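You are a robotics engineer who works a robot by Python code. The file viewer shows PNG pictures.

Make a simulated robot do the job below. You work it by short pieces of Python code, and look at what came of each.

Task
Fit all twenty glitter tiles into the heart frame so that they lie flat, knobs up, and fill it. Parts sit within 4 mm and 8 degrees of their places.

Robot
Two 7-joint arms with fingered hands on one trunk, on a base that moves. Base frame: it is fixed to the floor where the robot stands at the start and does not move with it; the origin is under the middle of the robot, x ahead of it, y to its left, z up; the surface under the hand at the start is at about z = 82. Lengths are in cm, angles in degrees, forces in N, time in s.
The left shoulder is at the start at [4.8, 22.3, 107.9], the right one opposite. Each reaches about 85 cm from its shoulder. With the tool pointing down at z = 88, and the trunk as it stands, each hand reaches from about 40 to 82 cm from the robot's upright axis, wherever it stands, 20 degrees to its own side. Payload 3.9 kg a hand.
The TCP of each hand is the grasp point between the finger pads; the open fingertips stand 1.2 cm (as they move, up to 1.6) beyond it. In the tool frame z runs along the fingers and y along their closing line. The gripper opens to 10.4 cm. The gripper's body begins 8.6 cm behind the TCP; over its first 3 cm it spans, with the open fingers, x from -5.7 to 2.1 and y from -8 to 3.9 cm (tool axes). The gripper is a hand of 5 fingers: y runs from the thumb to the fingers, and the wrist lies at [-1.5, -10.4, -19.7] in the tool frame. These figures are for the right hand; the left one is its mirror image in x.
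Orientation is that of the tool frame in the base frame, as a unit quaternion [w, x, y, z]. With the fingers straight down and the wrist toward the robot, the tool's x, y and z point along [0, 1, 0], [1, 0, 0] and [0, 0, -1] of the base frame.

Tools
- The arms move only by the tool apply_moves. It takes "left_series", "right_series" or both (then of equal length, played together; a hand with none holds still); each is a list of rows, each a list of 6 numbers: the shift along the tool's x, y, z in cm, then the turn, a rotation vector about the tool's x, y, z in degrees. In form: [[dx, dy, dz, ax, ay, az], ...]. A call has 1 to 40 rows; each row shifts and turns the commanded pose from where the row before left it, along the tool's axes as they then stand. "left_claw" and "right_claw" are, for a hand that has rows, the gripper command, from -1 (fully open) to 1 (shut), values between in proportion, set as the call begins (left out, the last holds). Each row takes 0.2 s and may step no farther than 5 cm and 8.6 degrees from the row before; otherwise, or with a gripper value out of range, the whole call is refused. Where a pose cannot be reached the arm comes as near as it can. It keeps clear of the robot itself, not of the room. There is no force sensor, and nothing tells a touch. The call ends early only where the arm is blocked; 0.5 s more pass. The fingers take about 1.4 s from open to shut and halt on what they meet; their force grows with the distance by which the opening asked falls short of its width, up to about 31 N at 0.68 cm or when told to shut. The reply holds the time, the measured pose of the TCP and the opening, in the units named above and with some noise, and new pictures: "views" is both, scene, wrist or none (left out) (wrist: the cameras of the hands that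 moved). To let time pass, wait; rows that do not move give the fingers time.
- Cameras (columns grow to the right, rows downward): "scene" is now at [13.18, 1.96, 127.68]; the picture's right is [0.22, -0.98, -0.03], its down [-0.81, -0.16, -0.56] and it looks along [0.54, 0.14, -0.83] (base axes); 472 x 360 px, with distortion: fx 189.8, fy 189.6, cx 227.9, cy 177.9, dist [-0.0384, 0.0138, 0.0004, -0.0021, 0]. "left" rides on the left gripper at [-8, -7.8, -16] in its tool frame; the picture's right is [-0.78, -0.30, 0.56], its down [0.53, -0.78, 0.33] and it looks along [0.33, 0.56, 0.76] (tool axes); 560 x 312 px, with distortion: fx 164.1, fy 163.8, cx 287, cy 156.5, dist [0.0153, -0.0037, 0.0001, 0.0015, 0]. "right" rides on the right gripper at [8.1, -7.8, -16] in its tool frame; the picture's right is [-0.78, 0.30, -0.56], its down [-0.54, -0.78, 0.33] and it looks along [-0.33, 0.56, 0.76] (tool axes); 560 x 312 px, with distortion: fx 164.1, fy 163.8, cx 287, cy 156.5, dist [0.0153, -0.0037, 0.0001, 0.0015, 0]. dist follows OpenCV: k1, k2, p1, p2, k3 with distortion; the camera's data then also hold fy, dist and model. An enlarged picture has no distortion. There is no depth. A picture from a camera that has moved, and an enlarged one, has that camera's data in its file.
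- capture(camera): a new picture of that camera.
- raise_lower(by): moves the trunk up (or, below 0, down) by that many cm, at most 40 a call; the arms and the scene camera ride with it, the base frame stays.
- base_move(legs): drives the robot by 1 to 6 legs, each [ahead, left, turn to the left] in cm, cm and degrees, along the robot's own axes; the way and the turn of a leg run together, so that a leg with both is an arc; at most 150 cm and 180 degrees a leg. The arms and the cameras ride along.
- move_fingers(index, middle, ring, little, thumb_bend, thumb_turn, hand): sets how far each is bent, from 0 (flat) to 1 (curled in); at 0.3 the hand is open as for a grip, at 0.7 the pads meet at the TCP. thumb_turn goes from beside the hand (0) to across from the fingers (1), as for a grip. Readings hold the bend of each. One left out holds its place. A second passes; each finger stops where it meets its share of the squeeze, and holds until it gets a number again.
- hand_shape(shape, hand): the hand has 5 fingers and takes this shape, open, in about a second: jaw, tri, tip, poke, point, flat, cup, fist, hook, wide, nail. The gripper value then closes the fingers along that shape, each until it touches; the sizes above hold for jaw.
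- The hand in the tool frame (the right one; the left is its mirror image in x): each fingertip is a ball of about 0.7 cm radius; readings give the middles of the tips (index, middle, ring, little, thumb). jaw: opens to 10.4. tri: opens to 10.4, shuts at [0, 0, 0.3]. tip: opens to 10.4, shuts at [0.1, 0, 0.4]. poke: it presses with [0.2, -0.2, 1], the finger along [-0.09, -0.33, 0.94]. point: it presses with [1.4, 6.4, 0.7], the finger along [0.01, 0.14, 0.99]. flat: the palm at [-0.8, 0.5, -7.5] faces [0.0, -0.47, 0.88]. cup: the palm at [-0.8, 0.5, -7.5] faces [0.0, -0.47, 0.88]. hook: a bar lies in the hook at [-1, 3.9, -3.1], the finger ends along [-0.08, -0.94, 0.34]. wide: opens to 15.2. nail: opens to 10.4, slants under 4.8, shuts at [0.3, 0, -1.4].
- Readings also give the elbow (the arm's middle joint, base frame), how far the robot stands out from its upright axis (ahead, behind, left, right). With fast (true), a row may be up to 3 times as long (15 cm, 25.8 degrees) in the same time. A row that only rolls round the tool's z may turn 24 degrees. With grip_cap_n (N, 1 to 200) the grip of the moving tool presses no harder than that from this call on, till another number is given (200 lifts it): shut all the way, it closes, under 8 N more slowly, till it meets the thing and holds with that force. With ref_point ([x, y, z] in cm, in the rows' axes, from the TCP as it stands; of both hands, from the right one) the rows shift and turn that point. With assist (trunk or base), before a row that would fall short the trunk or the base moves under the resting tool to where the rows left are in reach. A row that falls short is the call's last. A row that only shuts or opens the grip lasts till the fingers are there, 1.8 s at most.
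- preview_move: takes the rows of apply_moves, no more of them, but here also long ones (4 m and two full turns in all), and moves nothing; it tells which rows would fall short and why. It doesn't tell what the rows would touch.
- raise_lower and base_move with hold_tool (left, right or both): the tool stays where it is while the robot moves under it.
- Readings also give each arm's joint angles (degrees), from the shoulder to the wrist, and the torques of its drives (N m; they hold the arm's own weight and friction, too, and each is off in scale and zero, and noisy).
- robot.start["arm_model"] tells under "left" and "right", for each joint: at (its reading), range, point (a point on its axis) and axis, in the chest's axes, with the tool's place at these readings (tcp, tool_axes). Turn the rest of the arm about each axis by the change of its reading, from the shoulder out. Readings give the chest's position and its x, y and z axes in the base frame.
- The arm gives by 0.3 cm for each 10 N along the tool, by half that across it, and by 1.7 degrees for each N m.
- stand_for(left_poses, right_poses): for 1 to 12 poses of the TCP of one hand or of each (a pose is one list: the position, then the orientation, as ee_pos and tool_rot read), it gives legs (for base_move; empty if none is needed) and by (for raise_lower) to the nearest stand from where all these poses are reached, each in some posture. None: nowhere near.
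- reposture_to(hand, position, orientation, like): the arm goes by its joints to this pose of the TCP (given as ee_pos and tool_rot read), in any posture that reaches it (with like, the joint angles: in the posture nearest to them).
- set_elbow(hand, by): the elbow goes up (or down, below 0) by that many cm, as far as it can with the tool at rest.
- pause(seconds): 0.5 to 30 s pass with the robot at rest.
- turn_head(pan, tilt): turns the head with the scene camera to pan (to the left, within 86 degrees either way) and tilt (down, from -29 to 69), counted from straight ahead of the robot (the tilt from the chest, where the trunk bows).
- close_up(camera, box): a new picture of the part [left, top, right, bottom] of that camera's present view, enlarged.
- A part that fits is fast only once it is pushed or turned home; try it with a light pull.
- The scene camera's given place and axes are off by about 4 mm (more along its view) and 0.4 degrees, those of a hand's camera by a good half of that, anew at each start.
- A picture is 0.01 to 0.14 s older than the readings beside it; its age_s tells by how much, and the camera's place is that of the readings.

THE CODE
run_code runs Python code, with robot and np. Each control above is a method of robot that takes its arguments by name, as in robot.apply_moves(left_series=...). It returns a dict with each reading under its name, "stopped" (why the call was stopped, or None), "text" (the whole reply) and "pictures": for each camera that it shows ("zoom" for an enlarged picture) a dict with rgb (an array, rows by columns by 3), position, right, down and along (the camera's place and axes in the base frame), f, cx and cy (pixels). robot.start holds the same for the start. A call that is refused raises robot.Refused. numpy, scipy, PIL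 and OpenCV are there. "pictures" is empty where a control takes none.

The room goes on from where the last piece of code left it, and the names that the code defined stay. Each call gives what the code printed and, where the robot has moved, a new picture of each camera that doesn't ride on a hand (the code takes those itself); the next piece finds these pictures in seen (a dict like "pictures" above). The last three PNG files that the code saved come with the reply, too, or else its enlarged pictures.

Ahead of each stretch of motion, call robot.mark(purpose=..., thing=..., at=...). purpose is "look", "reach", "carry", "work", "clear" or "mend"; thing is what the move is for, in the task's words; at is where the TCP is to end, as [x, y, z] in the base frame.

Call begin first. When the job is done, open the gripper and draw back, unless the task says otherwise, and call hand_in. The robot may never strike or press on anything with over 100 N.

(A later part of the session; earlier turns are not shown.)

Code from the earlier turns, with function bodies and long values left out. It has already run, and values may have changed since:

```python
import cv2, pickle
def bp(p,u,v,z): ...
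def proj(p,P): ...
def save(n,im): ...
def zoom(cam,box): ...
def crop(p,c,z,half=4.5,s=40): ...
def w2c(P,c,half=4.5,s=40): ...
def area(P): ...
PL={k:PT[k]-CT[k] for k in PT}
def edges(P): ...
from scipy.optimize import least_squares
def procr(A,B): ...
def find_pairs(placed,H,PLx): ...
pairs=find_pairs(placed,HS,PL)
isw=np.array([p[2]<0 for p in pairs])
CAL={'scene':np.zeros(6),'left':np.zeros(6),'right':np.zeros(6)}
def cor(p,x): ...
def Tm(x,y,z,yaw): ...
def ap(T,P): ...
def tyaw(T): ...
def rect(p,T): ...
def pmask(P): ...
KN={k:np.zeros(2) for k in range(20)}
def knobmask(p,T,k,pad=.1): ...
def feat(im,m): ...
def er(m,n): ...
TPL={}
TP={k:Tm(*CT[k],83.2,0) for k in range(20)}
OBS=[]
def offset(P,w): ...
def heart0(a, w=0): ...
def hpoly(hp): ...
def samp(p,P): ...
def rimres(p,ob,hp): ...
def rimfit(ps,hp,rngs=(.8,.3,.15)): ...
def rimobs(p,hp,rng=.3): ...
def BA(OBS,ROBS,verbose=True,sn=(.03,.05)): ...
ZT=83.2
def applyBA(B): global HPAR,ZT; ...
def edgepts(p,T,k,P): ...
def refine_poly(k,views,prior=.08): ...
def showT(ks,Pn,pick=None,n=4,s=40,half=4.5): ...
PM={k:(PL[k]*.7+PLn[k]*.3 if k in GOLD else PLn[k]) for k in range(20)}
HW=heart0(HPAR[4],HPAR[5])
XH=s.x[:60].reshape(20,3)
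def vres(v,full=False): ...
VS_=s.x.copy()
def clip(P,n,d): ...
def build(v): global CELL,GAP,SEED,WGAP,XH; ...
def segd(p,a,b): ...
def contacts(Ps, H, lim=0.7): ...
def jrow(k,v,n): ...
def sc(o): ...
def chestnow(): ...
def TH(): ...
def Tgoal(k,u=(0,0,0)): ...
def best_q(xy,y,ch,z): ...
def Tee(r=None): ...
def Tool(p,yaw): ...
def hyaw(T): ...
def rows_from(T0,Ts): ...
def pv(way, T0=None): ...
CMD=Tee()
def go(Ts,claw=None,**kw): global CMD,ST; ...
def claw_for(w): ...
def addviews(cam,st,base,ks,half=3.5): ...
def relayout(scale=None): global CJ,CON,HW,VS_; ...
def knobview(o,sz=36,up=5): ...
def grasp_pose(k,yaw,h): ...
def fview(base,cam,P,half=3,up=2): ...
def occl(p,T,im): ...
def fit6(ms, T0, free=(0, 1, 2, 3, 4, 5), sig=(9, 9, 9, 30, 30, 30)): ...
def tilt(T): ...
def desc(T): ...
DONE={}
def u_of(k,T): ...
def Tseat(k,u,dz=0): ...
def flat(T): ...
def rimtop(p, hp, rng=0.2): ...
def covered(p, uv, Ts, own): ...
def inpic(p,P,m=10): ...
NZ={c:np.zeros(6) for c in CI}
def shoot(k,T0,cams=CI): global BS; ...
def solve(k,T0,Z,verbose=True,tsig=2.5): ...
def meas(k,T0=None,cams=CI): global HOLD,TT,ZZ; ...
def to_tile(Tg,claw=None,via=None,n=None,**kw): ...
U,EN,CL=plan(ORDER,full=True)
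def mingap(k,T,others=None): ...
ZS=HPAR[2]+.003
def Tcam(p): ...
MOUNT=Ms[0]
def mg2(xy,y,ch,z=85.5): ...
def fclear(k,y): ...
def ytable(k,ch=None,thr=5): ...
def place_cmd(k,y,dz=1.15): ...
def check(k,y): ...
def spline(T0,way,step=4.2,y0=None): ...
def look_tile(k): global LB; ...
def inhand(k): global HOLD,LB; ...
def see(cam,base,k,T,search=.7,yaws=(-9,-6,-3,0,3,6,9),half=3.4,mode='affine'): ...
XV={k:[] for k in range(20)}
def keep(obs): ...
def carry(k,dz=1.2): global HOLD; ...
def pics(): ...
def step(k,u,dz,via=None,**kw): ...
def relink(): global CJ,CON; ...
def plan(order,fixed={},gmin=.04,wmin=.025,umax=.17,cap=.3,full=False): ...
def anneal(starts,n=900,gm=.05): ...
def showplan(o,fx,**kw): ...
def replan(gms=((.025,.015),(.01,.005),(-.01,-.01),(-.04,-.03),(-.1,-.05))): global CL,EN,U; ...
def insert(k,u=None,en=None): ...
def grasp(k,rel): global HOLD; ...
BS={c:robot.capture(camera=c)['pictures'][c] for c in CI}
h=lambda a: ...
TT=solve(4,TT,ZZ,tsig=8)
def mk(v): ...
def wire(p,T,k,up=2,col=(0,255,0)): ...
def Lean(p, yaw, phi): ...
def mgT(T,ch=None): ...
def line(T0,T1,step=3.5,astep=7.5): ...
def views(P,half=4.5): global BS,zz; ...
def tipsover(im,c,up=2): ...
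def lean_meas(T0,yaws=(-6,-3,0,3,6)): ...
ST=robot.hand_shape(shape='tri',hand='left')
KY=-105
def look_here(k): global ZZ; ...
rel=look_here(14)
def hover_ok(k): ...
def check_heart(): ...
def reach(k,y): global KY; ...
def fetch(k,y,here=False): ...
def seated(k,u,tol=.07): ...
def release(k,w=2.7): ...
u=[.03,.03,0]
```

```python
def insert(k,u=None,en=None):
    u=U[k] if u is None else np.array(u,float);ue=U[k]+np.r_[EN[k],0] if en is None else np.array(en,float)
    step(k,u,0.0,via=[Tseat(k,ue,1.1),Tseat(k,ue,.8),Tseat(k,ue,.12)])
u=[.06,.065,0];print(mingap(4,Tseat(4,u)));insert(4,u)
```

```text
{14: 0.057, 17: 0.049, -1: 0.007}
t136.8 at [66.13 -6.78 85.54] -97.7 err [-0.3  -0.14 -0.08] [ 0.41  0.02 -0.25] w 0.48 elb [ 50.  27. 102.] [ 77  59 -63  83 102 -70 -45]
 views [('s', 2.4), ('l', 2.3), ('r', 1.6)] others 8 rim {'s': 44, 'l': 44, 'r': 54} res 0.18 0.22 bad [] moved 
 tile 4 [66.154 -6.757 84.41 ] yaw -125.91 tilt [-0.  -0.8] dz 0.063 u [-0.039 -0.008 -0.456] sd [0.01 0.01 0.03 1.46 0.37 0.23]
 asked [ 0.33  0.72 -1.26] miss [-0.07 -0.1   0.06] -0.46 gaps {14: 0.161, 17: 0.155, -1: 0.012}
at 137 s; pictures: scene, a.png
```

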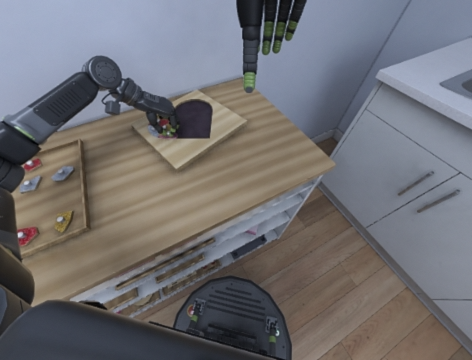

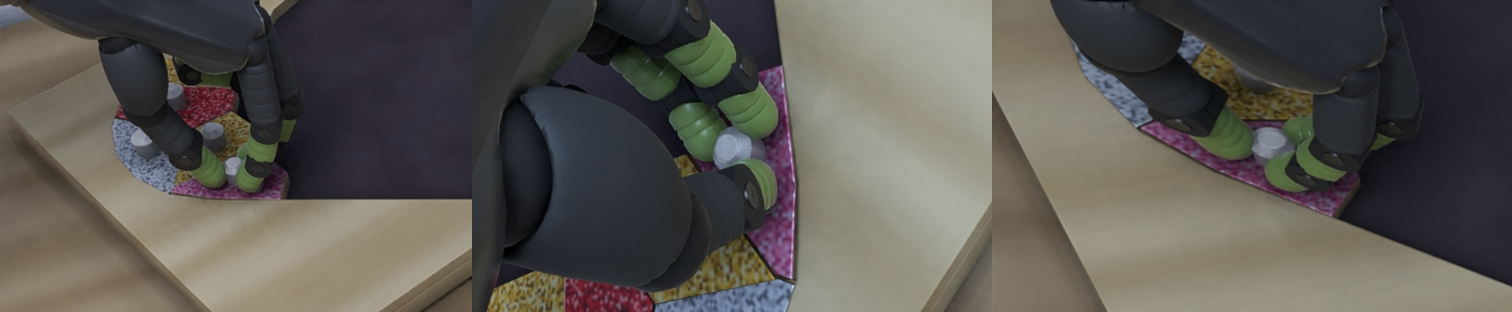

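```python
u=[.09,.075,0];step(4,np.array(u),0.0)
if seated(4,u,.08): release(4);ytable(0,thr=12)
```

```text
t137.4 at [66.26 -6.51 85.55] -97.0 err [-0.26 -0.01 -0.  ] [ 0.14 -0.06 -0.03] w 0.53 elb [ 50.  27. 102.] [ 76  60 -63  83 103 -69 -45]
 views [('s', 2.4), ('l', 2.2), ('r', 2.0)] others 8 rim {'s': 46, 'l': 45, 'r': 57} res 0.2 0.18 bad [] moved 
 tile 4 [66.266 -6.621 84.36 ] yaw -125.72 tilt [0.3 0.1] dz 0.013 u [ 0.115  0.078 -0.269] sd [0.01 0.01 0.03 1.42 0.36 0.22]
 asked [ 0.09  0.12 -0.06] miss [0.02 0.01 0.01] -0.27 gaps {14: 0.014, 17: 0.002, -1: 0.022}
t139.2 at [66.24 -6.49 85.56] -97.0 err [-0.28  0.01  0.01] [ 0.14 -0.06 -0.03] w 2.7 elb [ 49.  27. 102.] [ 76  60 -63  83 103 -69 -45]
 views [('s', 4.3), ('l', 3.9), ('r', 4.5)] others 10 rim {'s': 44, 'l': 46, 'r': 57} res 0.23 0.21 bad [] moved  17:[ 0.04  0.   -0.36]
 tile 4 [66.253 -6.585 84.334] yaw -126.44 tilt [0.  0.2] dz -0.013 u [ 0.115  0.116 -0.995] sd [0.01 0.01 0.01 0.35 0.29 0.15]
 release moved [-0.01  0.04 -0.03] -0.73 gaps {14: 0.01, 17: 0.006, -1: 0.01}
 knob in tool [0.24 0.05 1.17] tips [[-0.9, 2.1, 0.4], [0.9, 2.1, 0.5], [-0.1, -2.3, 0.3]]
plan gm 0.025 0:0.30 9:0.30 3:0.30 1:0.30 2:0.16 19:0.30 12:0.30 15:0.30 5:0.15 18:0.27 16:0.29 8:0.30 10:0.30 11:0.17 6:0.15
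0 [70.5 61.6] [ 76.1 -11. ] -21 20>-1:21/44/2.3 30>9:28/39/1.9 40>19:33/35/1.6 50>29:35/32/1.3 60>39:34/29/1.0 70>49:30/25/0.9 80>59:23/23/1.0
at 139 s; pictures: scene, a.png
```

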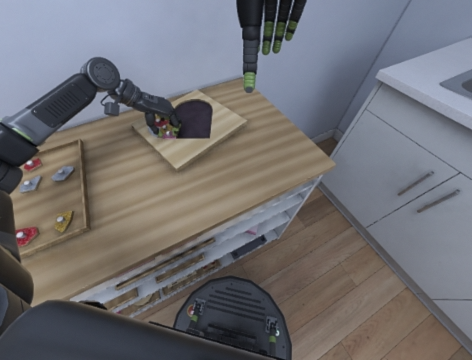

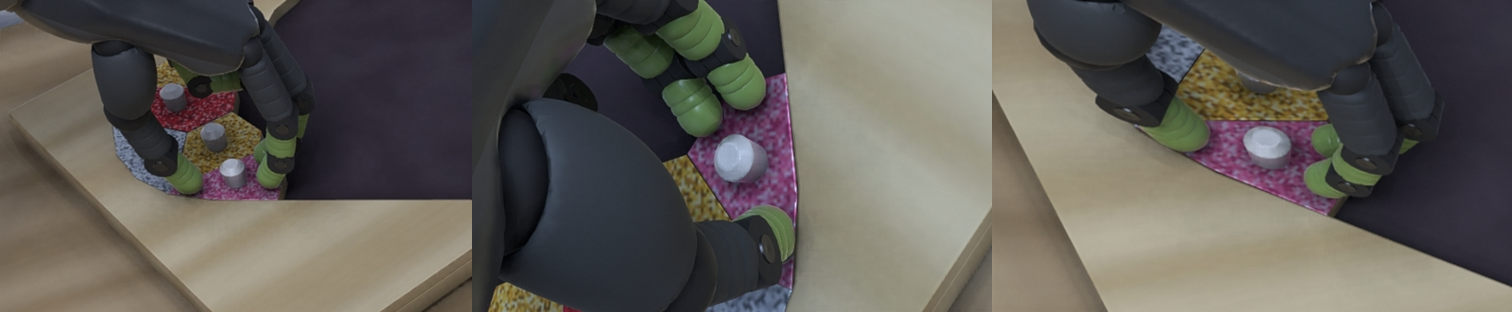

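```python
def mktpl(k,views):
    acc=0;w=0
    for p,T in views:
        im,v=rect(p,T);m=er(pmask(PL[k]),3)&v&(knobmask(p,T,k)==0)&occl(p,T,im)
        d=p['position']-T[:3,3];q=min(30,p['f']/np.linalg.norm(d)*d[2]/np.linalg.norm(d))**2
        acc=acc+feat(im,m)*q;w=w+m*q
    TPL[k]=(acc/(w+1e-6),w>0)
def keep(obs):
    def f(v): return np.concatenate([(proj(cor(m['p'],CAL['left']+v),ap(TP[j],m['loc']))-m['uv']).ravel()/.5 for j,m in obs]+[v/np.repeat([.12,.15],3)])
    v=least_squares(f,np.zeros(6),loss='soft_l1').x
    for j,m in obs:
        pc=cor(m['p'],CAL['left']+v);x=procr(m['loc'],bp(pc,m['uv'][:,0],m['uv'][:,1],ZT)[:,:2]);T=Tm(x[0],x[1],ZT,np.degrees(x[2]))
        if m['area']>.35*area(PL[j]) and np.linalg.norm(T[:2,3]-TP[j][:2,3])<.12 and len(obs)>=3:
            XV[j].append((pc,T))
            mktpl(j,[(o['pc'],o['Tv']) for o in OBS if o['k']==j and o['area']>.8*max(q['area'] for q in OBS if q['k']==j)]+XV[j])
def edgecheck(k):
    out={}
    for p,T in XV[k]:
        for i,x,y in edgepts(p,T,k,PL[k]):
            a,b=edges(PL[k])[i];t=(b-a)/np.linalg.norm(b-a);out.setdefault(i,[]).append((np.array([x,y])-a)@[t[1],-t[0]])
    print(' edges of',k,{i:(len(v),round(float(np.median(v)),3)) for i,v in sorted(out.items())})
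k=0;c=check(k,25);print(c)
if 'every' in c and reach(k,25) and check_heart():
    rel,obs=look_tile(k);keep(obs)
    for j in(0,1,5,10,15,16): edgecheck(j)
    save('a.png',wire(*XV[0][-1],0))
```

```text
every row is in reach
t145.1 at [70.51 61.66 86.47] 24.9 err [0.02 0.06 0.19] [ 0.06  0.1  -0.09] w 2.91 elb [ 34.  44. 111.] [ 68 104 -83  46 110 -43   0]
 views [] others 10 rim {'s': 70, 'r': 58} res 0.21 0.19 bad [] moved 
 seen [(0, 9), (5, 17), (1, 12), (6, 13), (2, 9)] res 0.2 nz [-0.12  0.03  0.08  0.01  0.05 -0.08 -0.02 -0.04  0.  ] in tool [-0.04 -0.1   3.06]
 edges of 0 {1: (2, 0.019), 2: (2, -0.018), 4: (4, 0.016), 6: (4, 0.047)}
 edges of 1 {0: (6, 0.003), 1: (2, 0.035), 2: (6, 0.007), 3: (2, 0.002), 4: (3, -0.01)}
 edges of 5 {1: (2, -0.013), 2: (2, -0.013), 3: (2, -0.016), 4: (4, 0.101), 5: (4, 0.069), 7: (5, 0.038)}
 edges of 10 {}
 edges of 15 {1: (1, 0.017), 3: (3, -0.045), 4: (3, 0.015)}
 edges of 16 {0: (2, -0.019), 1: (2, 0.001), 2: (5, 0.028), 3: (2, 0.002), 4: (1, -0.013)}
at 145 s; pictures: scene, a.png
```

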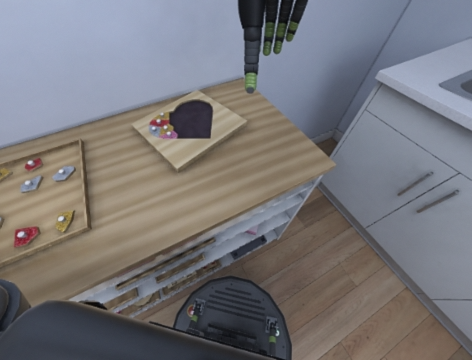

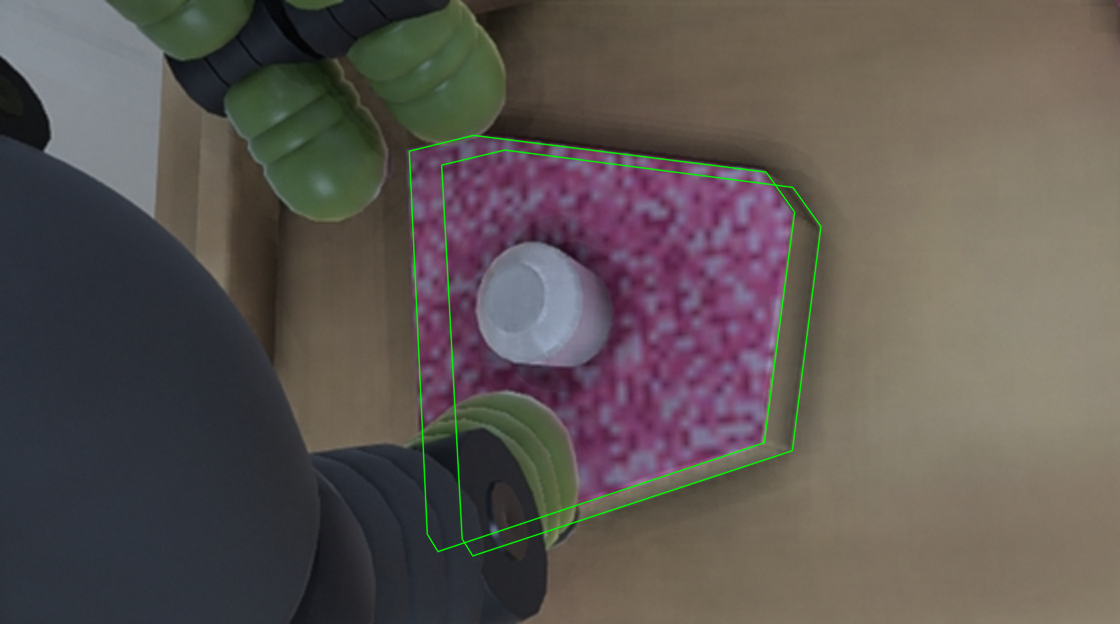

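```python
p,T=XV[5][-1];im=crop(p,T[:2,3],ZT,4.5,100).copy()
cv2.polylines(im,[np.round(w2c(ap(T,PL[5]),T[:2,3],4.5,100)*16).astype(np.int32)],True,(0,0,255),1,cv2.LINE_AA,4)
if grasp(0,rel):
    carry(0);print(U[0].round(3),EN[0].round(2),hover_ok(0))
save('b.png',im)
```

```text
t146.1 at [70.68 61.31 84.63] 24.9 err [ 0.1  -0.07  0.24] [ 0.06  0.1  -0.09] w 2.64 elb [ 34.  44. 111.] [ 69 103 -87  46 113 -40   0]
t147.6 at [70.69 61.3  84.65] 24.7 err [ 0.11 -0.08  0.26] [ 0.06  0.1  -0.25] w 0.74 elb [ 34.  44. 111.] [ 69 103 -87  46 112 -40   0]
 in hand [ 0.4  -0.02  1.2 ] turned 1.0 tilt [ 0.1 -0. ] area 4.5 0.92 tips [[-0.9, 0.6, 0.4], [0.9, 1.2, 0.4], [-0.0, -1.2, 0.3]]
t153.2 at [ 75.78 -11.78  86.78] 2.8 err [-0.21 -0.16 -0.05] [ 0.32  0.01 -0.3 ] w 0.61 elb [51. 15. 98.] [ 74  36 -52  77  31 -92  62]
 views [('s', 5.8), ('l', 4.1), ('r', 7.4)] others 14 rim {'s': 68, 'l': 33, 'r': 47} res 0.36 0.16 bad [] moved 
 tile 0 [ 75.87  -11.277  85.572] yaw -15.88 tilt [-0.3 -0. ] dz 1.225 u [-0.311 -0.129  4.469] sd [0.01 0.01 0.01 0.24 0.3  0.17]
 vs expected [0.09 0.1  0.02] 4.5 gaps {7: 0.38, 13: 0.207, -1: 0.34}
HOVER CHECK ['yaw'] []
[ 0.01   0.072 -0.   ] [-0.44 -0.26] False
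at 153 s; pictures: scene, a.png, b.png
```

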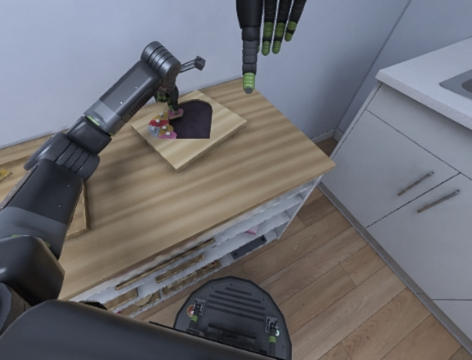

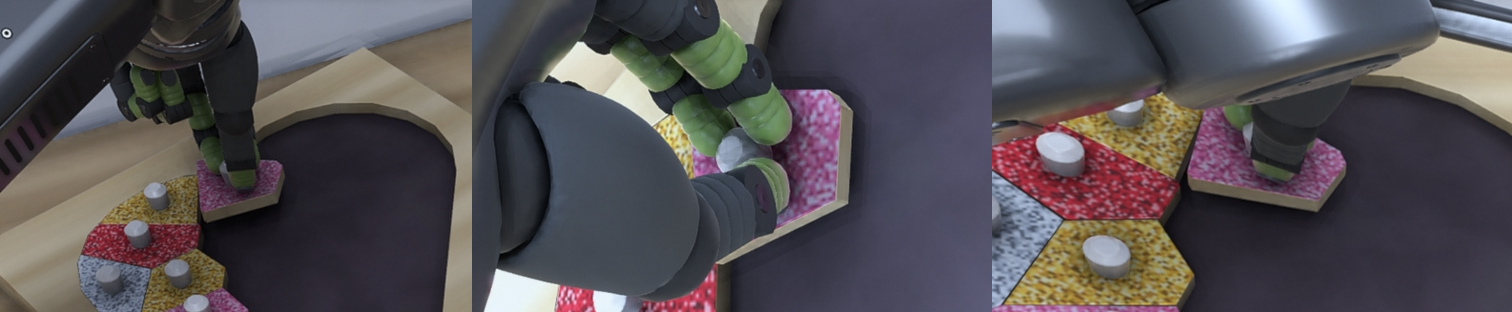

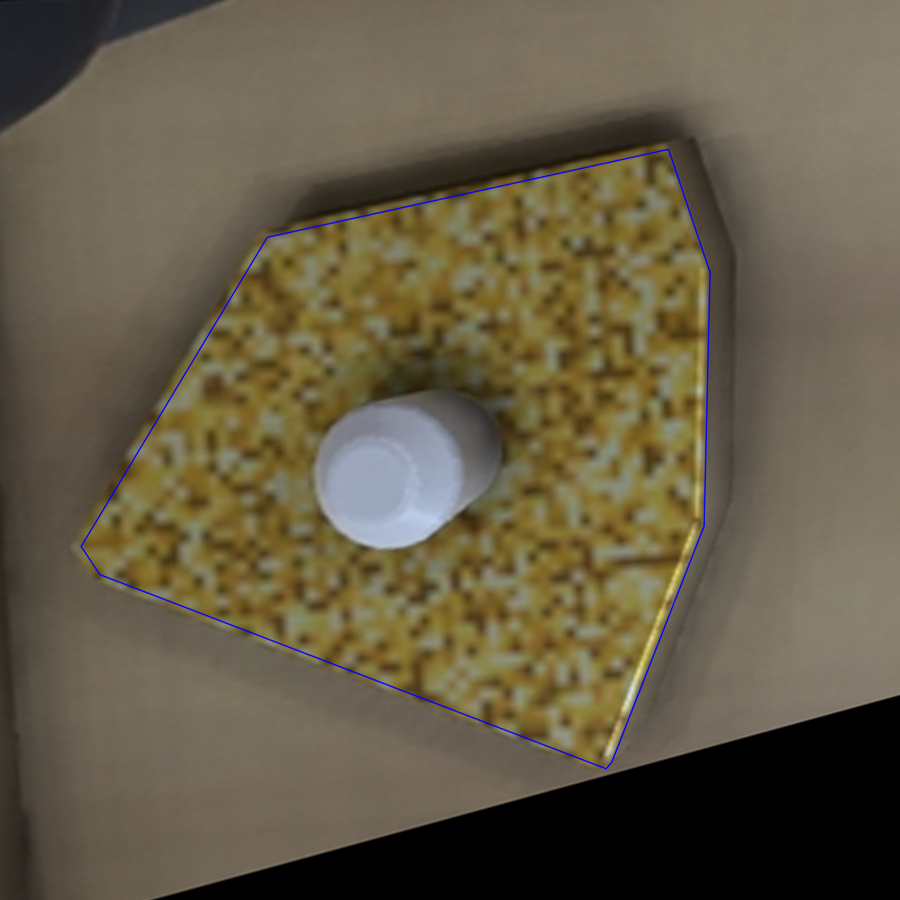

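```python
u=U[0].copy();print(mingap(0,Tseat(0,u)));insert(0,u)
if not seated(0,u,.07) and abs(TT[2,3]-ZS)<.2 and np.abs(tilt(TT)).max()<3: step(0,u,0.0)
if seated(0,u,.08): release(0);ytable(9,thr=20)
```

```text
{7: 0.02, 13: 0.046, -1: 0.088}
t154.9 at [ 75.95 -11.44  85.57] -1.8 err [-0.25 -0.11 -0.03] [ 0.17  0.05 -0.45] w 0.61 elb [51. 16. 98.] [ 72  38 -51  77  33 -88  58]
 views [('s', 5.9), ('l', 4.2), ('r', 7.7)] others 14 rim {'s': 68, 'l': 34, 'r': 45} res 0.39 0.19 bad [] moved 
 tile 0 [ 76.025 -11.017  84.397] yaw -20.34 tilt [-0.1  0.2] dz 0.05 u [-0.073  0.058  0.009] sd [0.01 0.01 0.01 0.24 0.3  0.18]
 asked [ 0.23  0.3  -1.22] miss [-0.07 -0.04  0.05] 0.01 gaps {7: 0.044, 13: 0.101, -1: 0.148}
t155.3 at [ 75.98 -11.4   85.52] -1.8 err [-0.29 -0.11 -0.03] [-0.   -0.06 -0.44] w 0.61 elb [51. 16. 98.] [ 72  38 -51  77  33 -88  58]
 views [('s', 5.9), ('l', 4.0), ('r', 7.6)] others 14 rim {'s': 68, 'l': 36, 'r': 45} res 0.36 0.22 bad [] moved  7:[ 0.    0.03 -0.04]
 tile 0 [ 76.062 -10.981  84.338] yaw -20.23 tilt [0.1 0.2] dz -0.009 u [-0.026  0.078  0.117] sd [0.01 0.01 0.01 0.23 0.31 0.17]
 asked [ 0.07  0.04 -0.05] miss [-0.04 -0.01 -0.01] 0.12 gaps {7: 0.048, 13: 0.057, -1: 0.123}
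t157.1 at [ 75.97 -11.47  85.42] -1.8 err [-0.3  -0.18 -0.13] [ 0.16 -0.06 -0.44] w 2.75 elb [51. 16. 98.] [ 72  38 -51  77  33 -88  58]
 views [('s', 7.3), ('l', 8.5), ('r', 7.5)] others 15 rim {'s': 68, 'l': 35, 'r': 45} res 0.34 0.21 bad [] moved 
 tile 0 [ 76.072 -10.968  84.339] yaw -20.27 tilt [0.1 0.2] dz -0.008 u [-0.012  0.087  0.08 ] sd [0.01 0.01 0.01 0.21 0.28 0.14]
 release moved [0.01 0.01 0.  ] -0.04 gaps {7: 0.058, 13: 0.047, -1: 0.116}
 knob in tool [0.39 0.09 1.17] tips [[-0.9, 2.1, 0.4], [0.8, 2.0, 0.4], [-0.0, -2.2, 0.3]]
plan gm 0.025 9:0.30 3:0.30 1:0.30 2:0.15 19:0.30 12:0.30 15:0.30 5:0.15 18:0.30 16:0.29 8:0.30 10:0.30 11:0.17 6:0.15
9 [64.6 26.3] [ 71.9 -10.8] -48 -60>-108:40/32/2.4 -50>-98:37/46/2.0 -40>-88:36/52/1.7 -30>-78:35/57/1.5 -20>-68:34/60/1.4 -10>-58:35/61/1.1 0>-48:36/59/0.8 10>-38:37/56/0.6 20>-28:36/54/0.5 30>-18:36/49/0.5 40>-8:37/42/0.7 50>2:31/40/0.8
at 157 s; pictures: scene, a.png
```

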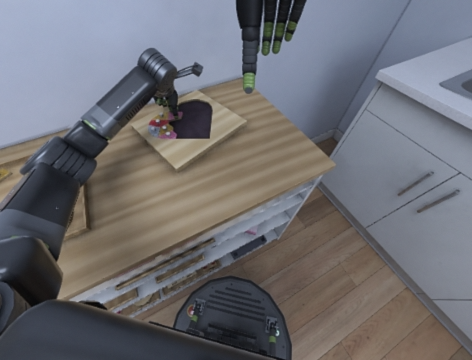

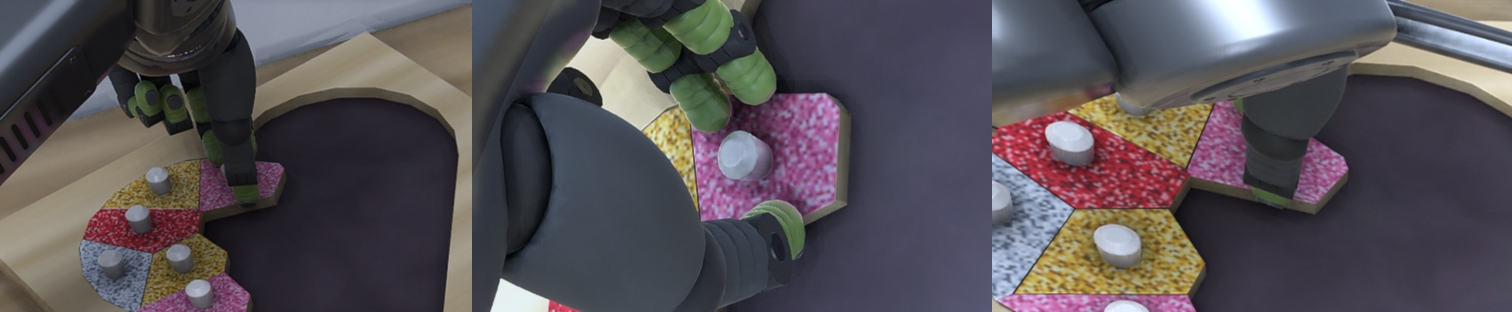

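```python
def hover_ok(k,room=.24):
    ue=U[k]+np.r_[EN[k],0];d=u_of(k,TT)-ue;seen_={t[2] for t in solve.last['TO']}
    near=[j for j in DONE if np.linalg.norm(DONE[j][:2,3]-TT[:2,3])<7.5]
    c=dict(views=solve.last['n']>=2,tilt=np.abs(tilt(TT)).max()<3,pos=np.hypot(*d[:2])<.4,yaw=abs(d[2])<.105,z=abs(TT[2,3]-ZS-1.2)<.3,arm=abs(ST['left_ee_pos'][2]-CMD[2,3])<.4,
           near=all(j in seen_ for j in near),room=min(mingap(k,Tseat(k,ue)).values(),default=1)>room)
    if not all(c.values()): print('HOVER CHECK',[a for a in c if not c[a]],[j for j in near if j not in seen_])
    return all(c.values())
def finish(k,u=None,w=2.7):
    u=U[k].copy() if u is None else np.array(u,float);print(' goal',u.round(3),mingap(k,Tseat(k,u)));insert(k,u)
    if not seated(k,u,.085) and abs(TT[2,3]-ZS)<.2 and np.abs(tilt(TT)).max()<3: step(k,u,0.0)
    if seated(k,u,.09): return release(k,w)
    print('not seated');return False
if fetch(9,-40) and hover_ok(9) and finish(9): ytable(3,thr=20)
```

```text
every row is in reach
t161.7 at [64.45 26.33 86.32] -40.3 err [-0.11 -0.02  0.04] [ 0.21  0.35 -0.31] w 2.76 elb [ 31.  45. 115.] [ 59 114 -69 103 116 -37 -24]
 views [] others 12 rim {'s': 72, 'r': 51} res 0.29 0.2 bad [] moved 
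Traceback (most recent call last):
  File "code50", line 11, in look_tile
    c,m=see('left',b,j,TP[j],.9,(-3,0,3))
        ~~~^^^^^^^^^^^^^^^^^^^^^^^^^^^^^^
  File "code50", line 37, in see
    p=zoom_at(cam,base,T[:3,3],half);c=cor(p,cam);m=match(c,k,T,search,yaws,mode=mode,occl=occl)
  File "code5", line 35, in zoom_at
    return zoom(cam,[l,t,l+w,t+h])
  File "code2", line 35, in zoom
    def zoom(cam,box): return robot.close_up(camera=cam,box=[float(b) for b in box])['pictures']['zoom']
                              ~~~~~~~~~~~~~~^^^^^^^^^^^^^^^^^^^^^^^^^^^^^^^^^^^^^^^^
Refused: -21737.678927384233 is not a number from 0 to 560
at 162 s; pictures: scene, 1103_zoom.png, 1104_zoom.png, 1105_zoom.png
```

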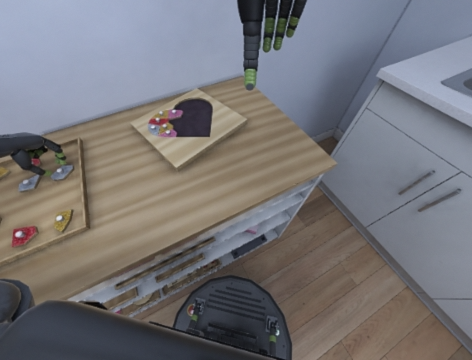

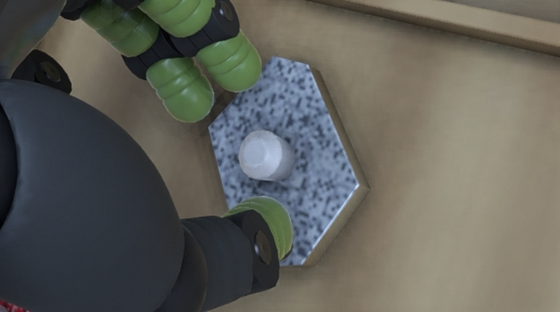

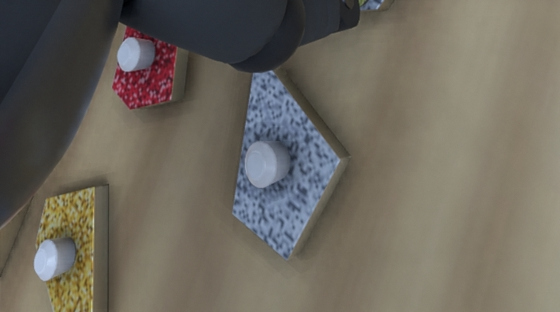

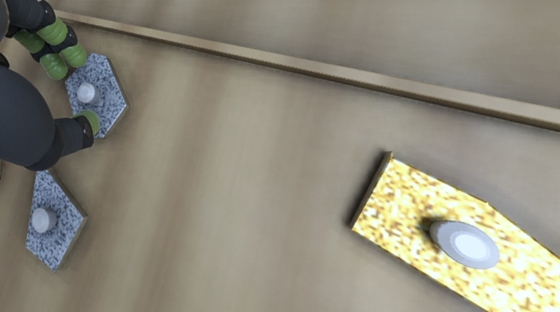

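```python
def inview(base,P,m=12):
    d=np.array(P)-base['position'];Z=d@base['along']
    if Z<3 or np.hypot(d@base['right'],d@base['down'])/Z>1.95: return False
    uv=proj(base,np.array(P));H,W=base['rgb'].shape[:2];return m<uv[0]<W-m and m<uv[1]<H-m
def zoom_at(cam,base,P,half):
    pts=np.array([[P[0]+a,P[1]+b,P[2]] for a in(-half,half) for b in(-half,half)])
    uv=proj(base,pts);c=proj(base,np.array(P));H,W=base['rgb'].shape[:2]
    w=min(max(np.ptp(uv[:,0]),W/6.0,np.ptp(uv[:,1])*W/H),W/2.2);h_=w*H/W
    l=np.clip(c[0]-w/2,0,W-w-1e-3);t=np.clip(c[1]-h_/2,0,H-h_-1e-3)
    return zoom(cam,[l,t,l+w,t+h_])
def fetch2(k):
    rel,obs=look_tile(k);keep(obs)
    if np.abs(ap(rel,KN[k])-[0,0,2.8]).max()>.8: print('odd');return False
    if not grasp(k,rel): print('grip?');return False
    carry(k);print('U',U[k].round(3),'EN',EN[k].round(2),'CL',CL[k].round(2));return True
if fetch2(9) and hover_ok(9) and finish(9): ytable(3,thr=20)
```

```text
seen [(9, 11), (8, 11), (19, 8)] res 0.12 nz [ 0.09 -0.07 -0.02  0.01 -0.02 -0.05  0.   -0.   -0.01] in tool [0.2  0.11 2.95]
t162.6 at [64.52 26.11 84.53] -40.5 err [-0.18 -0.12  0.03] [ 0.26  0.25 -0.46] w 2.63 elb [ 31.  44. 115.] [ 58 113 -71 103 116 -34 -24]
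t164.2 at [64.54 26.13 84.56] -40.4 err [-0.16 -0.1   0.06] [ 0.26  0.25 -0.35] w 0.53 elb [ 31.  44. 115.] [ 58 113 -71 103 116 -34 -24]
 in hand [ 0.25 -0.09  1.18] turned 3.8 tilt [0.8 1.3] area 4.6 0.94 tips [[-0.9, 0.7, 0.4], [0.9, 1.0, 0.5], [0.0, -1.2, 0.3]]
t168.5 at [ 71.26 -11.02  86.61] -92.5 err [-0.3  -0.06 -0.2 ] [0.   0.   0.09] w 0.45 elb [ 51.  20. 100.] [ 76  45 -50  65  92 -78 -46]
 views [('s', 4.7), ('l', 4.7), ('r', 5.0)] others 17 rim {'s': 33, 'l': 45, 'r': 51} res 0.35 0.17 bad [] moved 
 tile 9 [ 71.331 -10.888  85.535] yaw -49.01 tilt [ 3.5 -0.5] dz 1.188 u [-0.569  0.076 -0.416] sd [0.01 0.01 0.01 0.32 0.39 0.2 ]
 vs expected [-0.28  0.15 -0.01] -0.4 gaps {0: 0.568, 7: 0.449, 14: 0.061}
U [ 0.058  0.074 -0.   ] EN [-0.42 -0.24] CL 0.3
HOVER CHECK ['tilt'] []
at 169 s; pictures: scene, a.png
```

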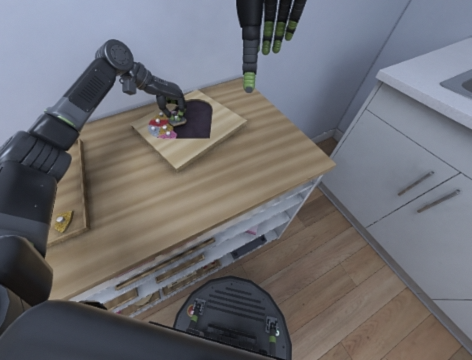

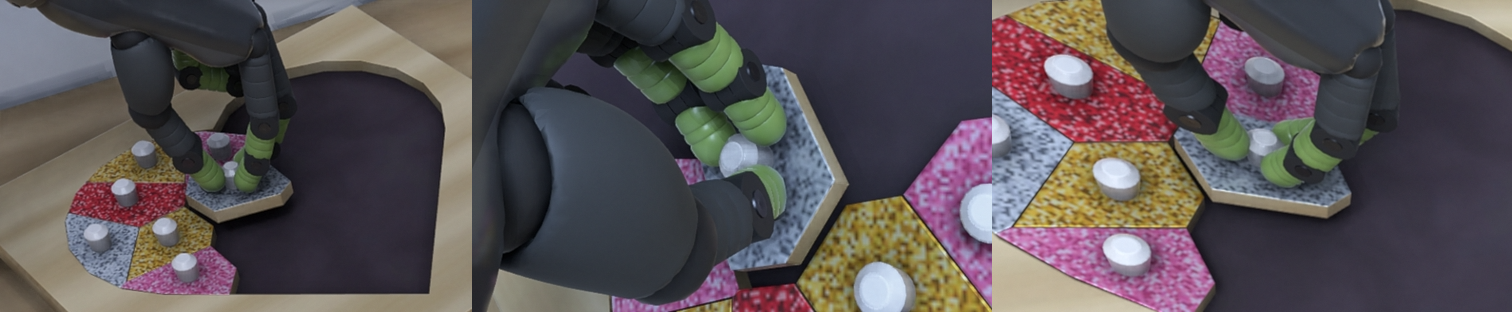

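```python
if finish(9): ytable(3,thr=20)
```

```text
goal [ 0.058  0.074 -0.   ] {0: 0.012, 7: 0.029, 13: 0.308, 14: 0.11}
t170.4 at [ 71.76 -10.92  85.67] -92.9 err [-0.31 -0.19  0.04] [ 0.21  0.09 -0.61] w 0.48 elb [51. 20. 99.] [ 74  46 -50  67  90 -74 -47]
 views [('s', 4.4), ('l', 4.9), ('r', 4.9)] others 17 rim {'s': 32, 'l': 41, 'r': 55} res 0.25 0.14 bad [] moved  0:[ 0.05 -0.01 -0.62]
 tile 9 [ 71.84  -10.693  84.375] yaw -51.97 tilt [ 0.7 -0.2] dz 0.028 u [-0.023  0.073 -3.374] sd [0.01 0.01 0.01 0.3  0.39 0.19]
 asked [ 0.58  0.23 -1.19] miss [-0.07 -0.03  0.03] -3.37 gaps {0: 0.017, 7: 0.063, 13: 0.399, 14: 0.08}
t171.1 at [ 71.75 -10.89  85.68] -89.2 err [-0.38 -0.21  0.07] [ 0.04  0.08 -0.32] w 0.42 elb [51. 21. 99.] [ 73  48 -50  70  88 -72 -42]
 views [('s', 4.5), ('l', 5.0), ('r', 4.9)] others 17 rim {'s': 32, 'l': 40, 'r': 56} res 0.26 0.14 bad [] moved  0:[0.03 0.   0.01]
 tile 9 [ 71.955 -10.666  84.44 ] yaw -48.03 tilt [-0.9 -0.7] dz 0.093 u [0.094 0.056 0.564] sd [0.01 0.01 0.01 0.31 0.38 0.19]
 asked [ 0.07  0.03 -0.03] miss [ 0.04 -0.    0.09] 0.56 gaps {0: 0.019, 7: 0.011, 13: 0.307, 14: 0.116}
not seated
at 171 s; pictures: scene, a.png
```

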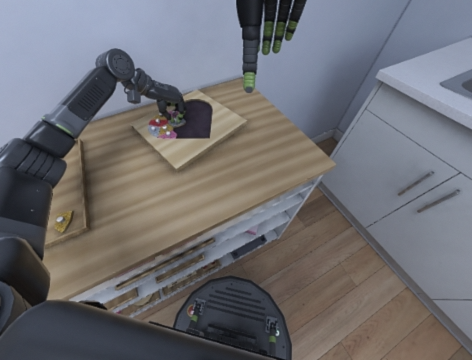

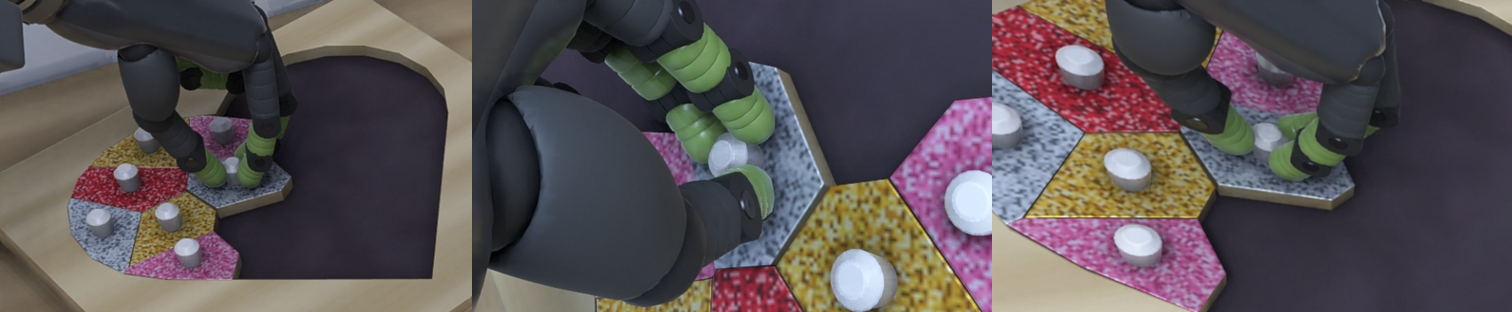

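```python
def release(k,w=2.7,down=0):
    robot.mark(purpose='clear',thing='glitter tile',at=[float(CMD[0,3]),float(CMD[1,3]),90.])
    T0=TT.copy();C=CMD.copy();C[2,3]-=down;go([C] if down==0 else [C,C],claw_for(w));meas(k,Tm(*TT[:2,3],ZS,tyaw(TT)));print(' release moved',(TT[:3,3]-T0[:3,3]).round(2),round(tyaw(TT)-tyaw(T0),2),'gaps',mingap(k,TT));pics()
    LB=BS['left'];rel=MOUNT@np.linalg.inv(Tcam(LB))@Tcam(cor(LB,'left'))@np.linalg.inv(Tcam(cor(LB,CAL['left']+NZ['left'])))@TT
    print(' knob in tool',ap(rel,KN[k]).round(2),'tips',np.array(ST['left_fingertips'])[[0,1,4]].round(1).tolist())
    if solve.last['n']>=2 and abs(TT[2,3]-ZS)<.07 and np.abs(tilt(TT)).max()<1.6 and ST['left_grip_width']>w-.5:
        lk=solve.last;obs=[(cor(z,CAL[c]+lk['nz'][c]),m) for c,z,j,m in lk['TO'] if j==k]
        DONE[k]=fit6(obs,Tm(*TT[:2,3],ZS,tyaw(TT)),(0,1,5))[0];replan();return True
    print('NOT FLAT?');return False
if release(9,down=.07): ytable(3,thr=20)
```

```text
t172.8 at [ 71.72 -10.9   85.66] -89.2 err [-0.41 -0.22  0.12] [-0.07  0.08 -0.33] w 2.76 elb [51. 21. 99.] [ 73  48 -50  70  88 -72 -42]
 views [('s', 7.8), ('l', 7.7), ('r', 8.7)] others 18 rim {'s': 32, 'l': 39, 'r': 41} res 0.31 0.15 bad [] moved  14:[-0.08  0.07 -0.27] 4:[-0.02 -0.02  0.45] 0:[0.06 0.01 0.71]
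 tile 9 [ 71.93  -10.621  84.336] yaw -48.59 tilt [-0.1 -0.1] dz -0.011 u [0.087 0.108 0.005] sd [0.01 0.01 0.01 0.26 0.25 0.13]
 release moved [-0.02  0.05 -0.1 ] -0.56 gaps {0: 0.133, 7: -0.005, 13: 0.311, 14: 0.173}
 knob in tool [ 0.28 -0.17  1.27] tips [[-0.8, 2.4, 0.5], [0.9, 2.1, 0.5], [-0.0, -2.0, 0.3]]
plan gm 0.025 3:0.30 1:0.30 2:0.15 19:0.26 12:0.30 15:0.30 5:0.15 18:0.30 16:0.30 8:0.30 10:0.30 11:0.17 6:0.15
3 [72.2 35.6] [ 68.  -10.8] -18 -60>-78:37/59/1.0 -50>-68:43/61/0.9 -40>-58:46/60/1.0 -30>-48:43/57/0.7 -20>-38:42/54/0.5 -10>-28:41/51/0.3 0>-18:41/44/0.3 10>-8:42/42/0.4 20>2:43/35/0.7 30>12:45/33/0.4 40>22:45/28/0.3 50>32:43/26/0.3 60>42:32/23/0.4
at 173 s; pictures: scene, a.png
```

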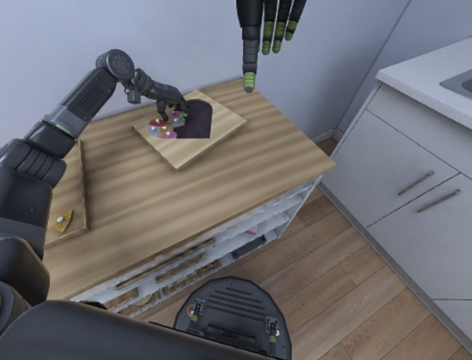

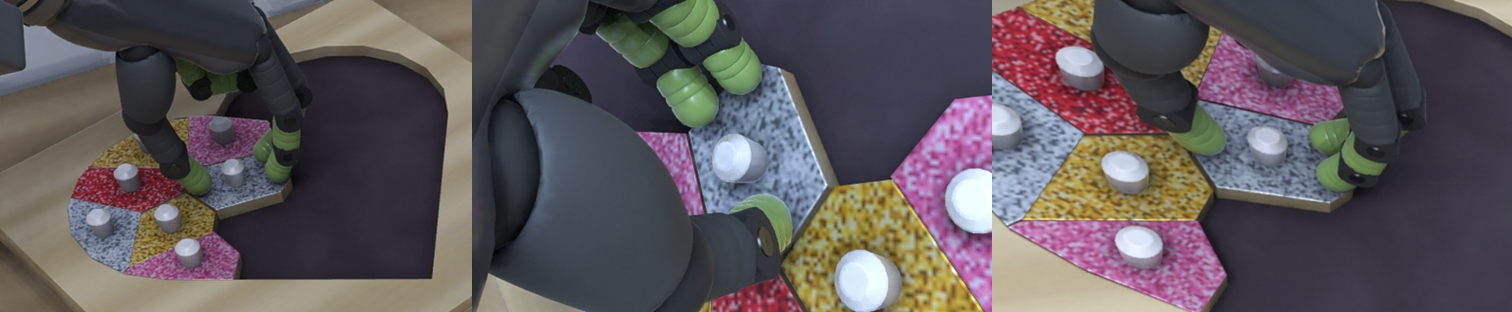

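```python
_release=release
def release(k,w=2.7,down=0):
    robot.mark(purpose='clear',thing='glitter tile',at=[float(CMD[0,3]),float(CMD[1,3]),90.])
    C=CMD.copy();C[2,3]-=down;go([C],grip_cap_n=2)
    return _release(k,w)
def finish(k,u=None,w=2.7):
    u=U[k].copy() if u is None else np.array(u,float);print(' goal',u.round(3),mingap(k,Tseat(k,u)));insert(k,u)
    if not seated(k,u,.085) and abs(TT[2,3]-ZS)<.2 and np.abs(tilt(TT)).max()<3: step(k,u,0.0)
    if seated(k,u,.09): return release(k,w,max(0,TT[2,3]-ZS))
    print('not seated');return False
def seated(k,u,tol=.07):
    d=u_of(k,TT)-np.array(u,float)
    return solve.last['n']>=2 and -.06<TT[2,3]-ZS<.11 and np.abs(tilt(TT)).max()<1.5 and np.hypot(*d[:2])<tol and abs(d[2])<.02
OFFH=np.array([-.22,-.05,-.05])
if fetch(3,-45) and hover_ok(3) and finish(3,w=2.6): ytable(1,thr=20)
```

```text
every row is in reach
t177.6 at [72.2  35.51 86.32] -45.2 err [-0.02 -0.07  0.04] [ 0.06  0.15 -0.23] w 2.71 elb [ 36.  43. 112.] [ 54 102 -63  68 134 -54 -56]
 views [] others 14 rim {'s': 36, 'r': 62} res 0.26 0.11 bad [] moved 
 seen [(3, 7), (8, 12), (2, 10)] res 0.06 nz [ 0.07  0.02 -0.03 -0.02  0.02 -0.07 -0.01 -0.   -0.02] in tool [0.24 0.03 2.86]
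t178.5 at [72.26 35.41 84.71] -45.2 err [-0.07 -0.13  0.12] [ 0.06  0.15 -0.23] w 2.57 elb [ 36.  43. 112.] [ 54 102 -65  68 136 -52 -58]
t180.1 at [72.24 35.44 84.72] -45.2 err [-0.09 -0.1   0.13] [ 0.11  0.04 -0.23] w 0.62 elb [ 36.  43. 112.] [ 54 102 -65  68 136 -52 -58]
 in hand [ 0.23 -0.11  1.15] turned 3.1 tilt [0.6 1.1] area 2.8 0.97 tips [[-0.8, 0.8, 0.3], [0.9, 1.0, 0.4], [-0.2, -1.2, 0.3]]
t184.7 at [ 67.5  -11.15  86.56] -66.0 err [-0.36 -0.03 -0.19] [ 0.14 -0.09 -0.19] w 0.53 elb [50. 24. 98.] [ 67  52 -47  90  72 -70  -3]
 views [('s', 3.8), ('l', 2.9), ('r', 3.2)] others 14 rim {'s': 31, 'l': 49, 'r': 65} res 0.26 0.12 bad [] moved 
 tile 3 [ 67.609 -10.952  85.433] yaw -16.99 tilt [1.4 0.3] dz 1.086 u [-0.376 -0.     0.703] sd [0.01 0.01 0.02 0.43 0.54 0.26]
 vs expected [-0.19  0.04 -0.11] 0.7 gaps {4: 0.179, 9: 0.477, 14: 0.457}
U [ 0.133  0.024 -0.   ] EN [-0.34 -0.13] CL 0.3
 goal [ 0.133  0.024 -0.   ] {4: 0.171, 9: 0.032, 14: 0.115}
t186.2 at [ 68.01 -11.11  85.72] -66.7 err [-0.28 -0.19  0.06] [ 0.04 -0.18 -0.17] w 0.53 elb [49. 25. 98.] [ 66  53 -48  90  72 -68  -4]
 views [('s', 3.8), ('l', 2.8), ('r', 3.2)] others 16 rim {'s': 49, 'l': 49, 'r': 67} res 0.36 0.14 bad [] moved 
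 tile 3 [ 68.051 -10.874  84.416] yaw -17.70 tilt [0.2 0.1] dz 0.069 u [ 0.064 -0.087 -0.005] sd [0.01 0.01 0.02 0.45 0.62 0.27]
 asked [ 0.47  0.21 -1.09] miss [-0.02 -0.13  0.07] -0.01 gaps {4: 0.279, 9: 0.053, 14: 0.246}
t186.8 at [ 67.96 -10.87  85.68] -66.7 err [-0.35 -0.07  0.08] [-0.06 -0.01 -0.18] w 0.53 elb [49. 24. 98.] [ 66  53 -48  90  72 -68  -4]
 views [('s', 3.8), ('l', 2.8), ('r', 3.2)] others 15 rim {'s': 49, 'l': 52, 'r': 67} res 0.32 0.19 bad [] moved 
 tile 3 [ 68.06  -10.671  84.347] yaw -17.80 tilt [0.1 0.2] dz 0.0 u [ 0.145  0.099 -0.103] sd [0.01 0.01 0.02 0.44 0.62 0.27]
 asked [ 0.02  0.13 -0.07] miss [-0.02  0.07  0.  ] -0.1 gaps {4: 0.099, 9: 0.049, 14: 0.057}
t187.5 at [ 67.95 -10.87  85.69] -66.7 err [-0.36 -0.07  0.09] [-0.06 -0.01 -0.18] w 0.53 elb [49. 24. 98.] [ 66  53 -48  90  72 -68  -4]
t189.1 at [ 67.95 -10.87  85.68] -66.7 err [-0.36 -0.07  0.08] [-0.06 -0.01 -0.18] w 2.64 elb [49. 24. 98.] [ 66  53 -48  90  72 -68  -4]
 views [('s', 6.3), ('l', 6.0), ('r', 7.0)] others 16 rim {'s': 49, 'l': 49, 'r': 67} res 0.24 0.13 bad [] moved 
 tile 3 [ 68.027 -10.613  84.343] yaw -18.43 tilt [0.  0.1] dz -0.004 u [ 0.136  0.164 -0.738] sd [0.01 0.01 0.01 0.29 0.26 0.13]
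 release moved [-0.03  0.06 -0.  ] -0.64 gaps {4: 0.017, 9: 0.061, 14: 0.036}
 knob in tool [ 0.28 -0.14  1.22] tips [[-0.8, 2.1, 0.4], [1.0, 2.0, 0.4], [0.0, -2.1, 0.3]]
plan gm 0.025 1:0.30 2:0.13 19:0.27 12:0.30 15:0.30 5:0.13 18:0.30 16:0.29 8:0.30 10:0.30 11:0.19 6:0.19
1 [71.  52.9] [ 62.3 -16. ] -158 0>-158:40/22/3.0 10>-148:39/28/3.0 20>-138:38/33/3.0 30>-128:39/38/3.0 40>-118:40/44/3.0 50>-108:42/50/3.0 60>-98:45/55/3.0 70>-88:46/59/3.0 80>-78:40/60/3.0 90>-68:31/57/3.0 100>-58:23/54/3.0 110>-48:21/52/3.0
at 189 s; pictures: scene, a.png
```

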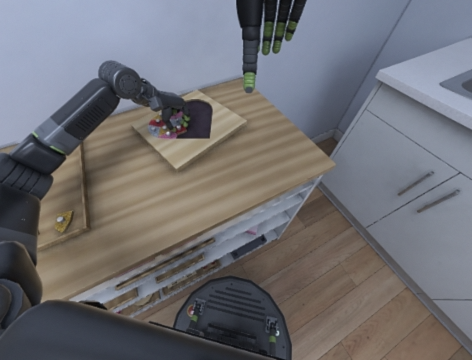

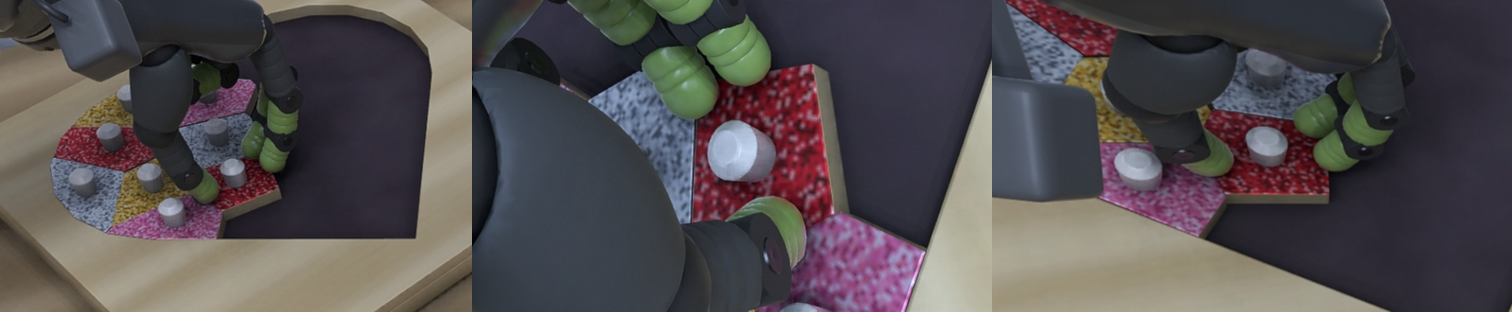

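```python
def refit(ks):
    global pairs,isw,VS_,HW
    for k in ks:
        if XV[k]:
            P,n,e=refine_poly(k,XV[k],prior=.06);PM[k]=P
        else: PM[k]=PL[k].copy()
    for k in range(20):
        if k not in ks: PM[k]=PL[k].copy()
    pairs=find_pairs({k:XH[k] for k in range(20)},HW,PM);isw=np.array([p[2]<0 for p in pairs])
    s=least_squares(vres,VS_,loss='soft_l1',f_scale=.03);R_=vres(s.x,True)
    print('gap,wall',s.x[100:].round(3),'moved',np.abs(s.x[:60]-VS_[:60]).reshape(20,3).max(0).round(3))
    print([(p[0],p[2],float(r.mean().round(2))) for p,r in zip(pairs,R_) if abs(r.mean())>.018])
    return s.x
print({k:len(v) for k,v in XV.items()})
for j in range(20):
    if XV[j]: edgecheck(j)
vnew=refit([0,1,5,6,8,9,11,12,15,16])
```

```text
{0: 1, 1: 1, 2: 2, 3: 2, 4: 1, 5: 1, 6: 2, 7: 0, 8: 3, 9: 3, 10: 0, 11: 1, 12: 2, 13: 0, 14: 0, 15: 1, 16: 1, 17: 0, 18: 0, 19: 2}
 edges of 0 {1: (2, 0.019), 2: (2, -0.018), 4: (4, 0.016), 6: (4, 0.047)}
 edges of 1 {0: (6, 0.003), 1: (2, 0.035), 2: (6, 0.007), 3: (2, 0.002), 4: (3, -0.01)}
 edges of 2 {0: (8, -0.014), 1: (5, 0.021), 2: (4, 0.004), 3: (4, 0.032), 4: (4, 0.035)}
 edges of 3 {0: (6, -0.006), 1: (5, 0.001), 2: (4, 0.022), 4: (3, 0.004)}
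 edges of 4 {0: (2, -0.0), 1: (4, 0.001), 2: (2, 0.001), 4: (5, 0.004)}
 edges of 5 {1: (2, -0.013), 2: (2, -0.013), 3: (2, -0.016), 4: (4, 0.101), 5: (4, 0.069), 7: (5, 0.038)}
 edges of 6 {0: (2, -0.001), 1: (2, 0.002), 2: (2, -0.009), 3: (3, -0.002), 4: (2, 0.002), 5: (4, 0.003), 6: (6, 0.003), 7: (2, 0.009)}
 edges of 8 {2: (11, 0.008), 3: (6, -0.003), 4: (12, -0.003), 5: (10, -0.01)}
 edges of 9 {0: (12, -0.018), 1: (6, 0.011), 2: (7, 0.006), 3: (8, 0.014), 4: (5, -0.003), 5: (9, -0.002)}
 edges of 11 {0: (3, 0.009), 1: (2, -0.026), 2: (4, -0.0), 3: (2, -0.001), 4: (2, 0.009)}
 edges of 12 {0: (2, 0.009), 1: (3, 0.001), 2: (2, 0.0), 4: (2, -0.01), 5: (6, 0.002), 6: (7, 0.003)}
 edges of 15 {1: (1, 0.017), 3: (3, -0.045), 4: (3, 0.015)}
 edges of 16 {0: (2, -0.019), 1: (2, 0.001), 2: (5, 0.028), 3: (2, 0.002), 4: (1, -0.013)}
 edges of 19 {0: (2, 0.004), 2: (2, -0.065), 4: (8, 0.001), 5: (2, 0.012), 6: (2, 0.003)}
gap,wall [0.1   0.049] moved [0.058 0.034 0.005]
[]
at 189 s; pictures: none, as the robot has not moved
```

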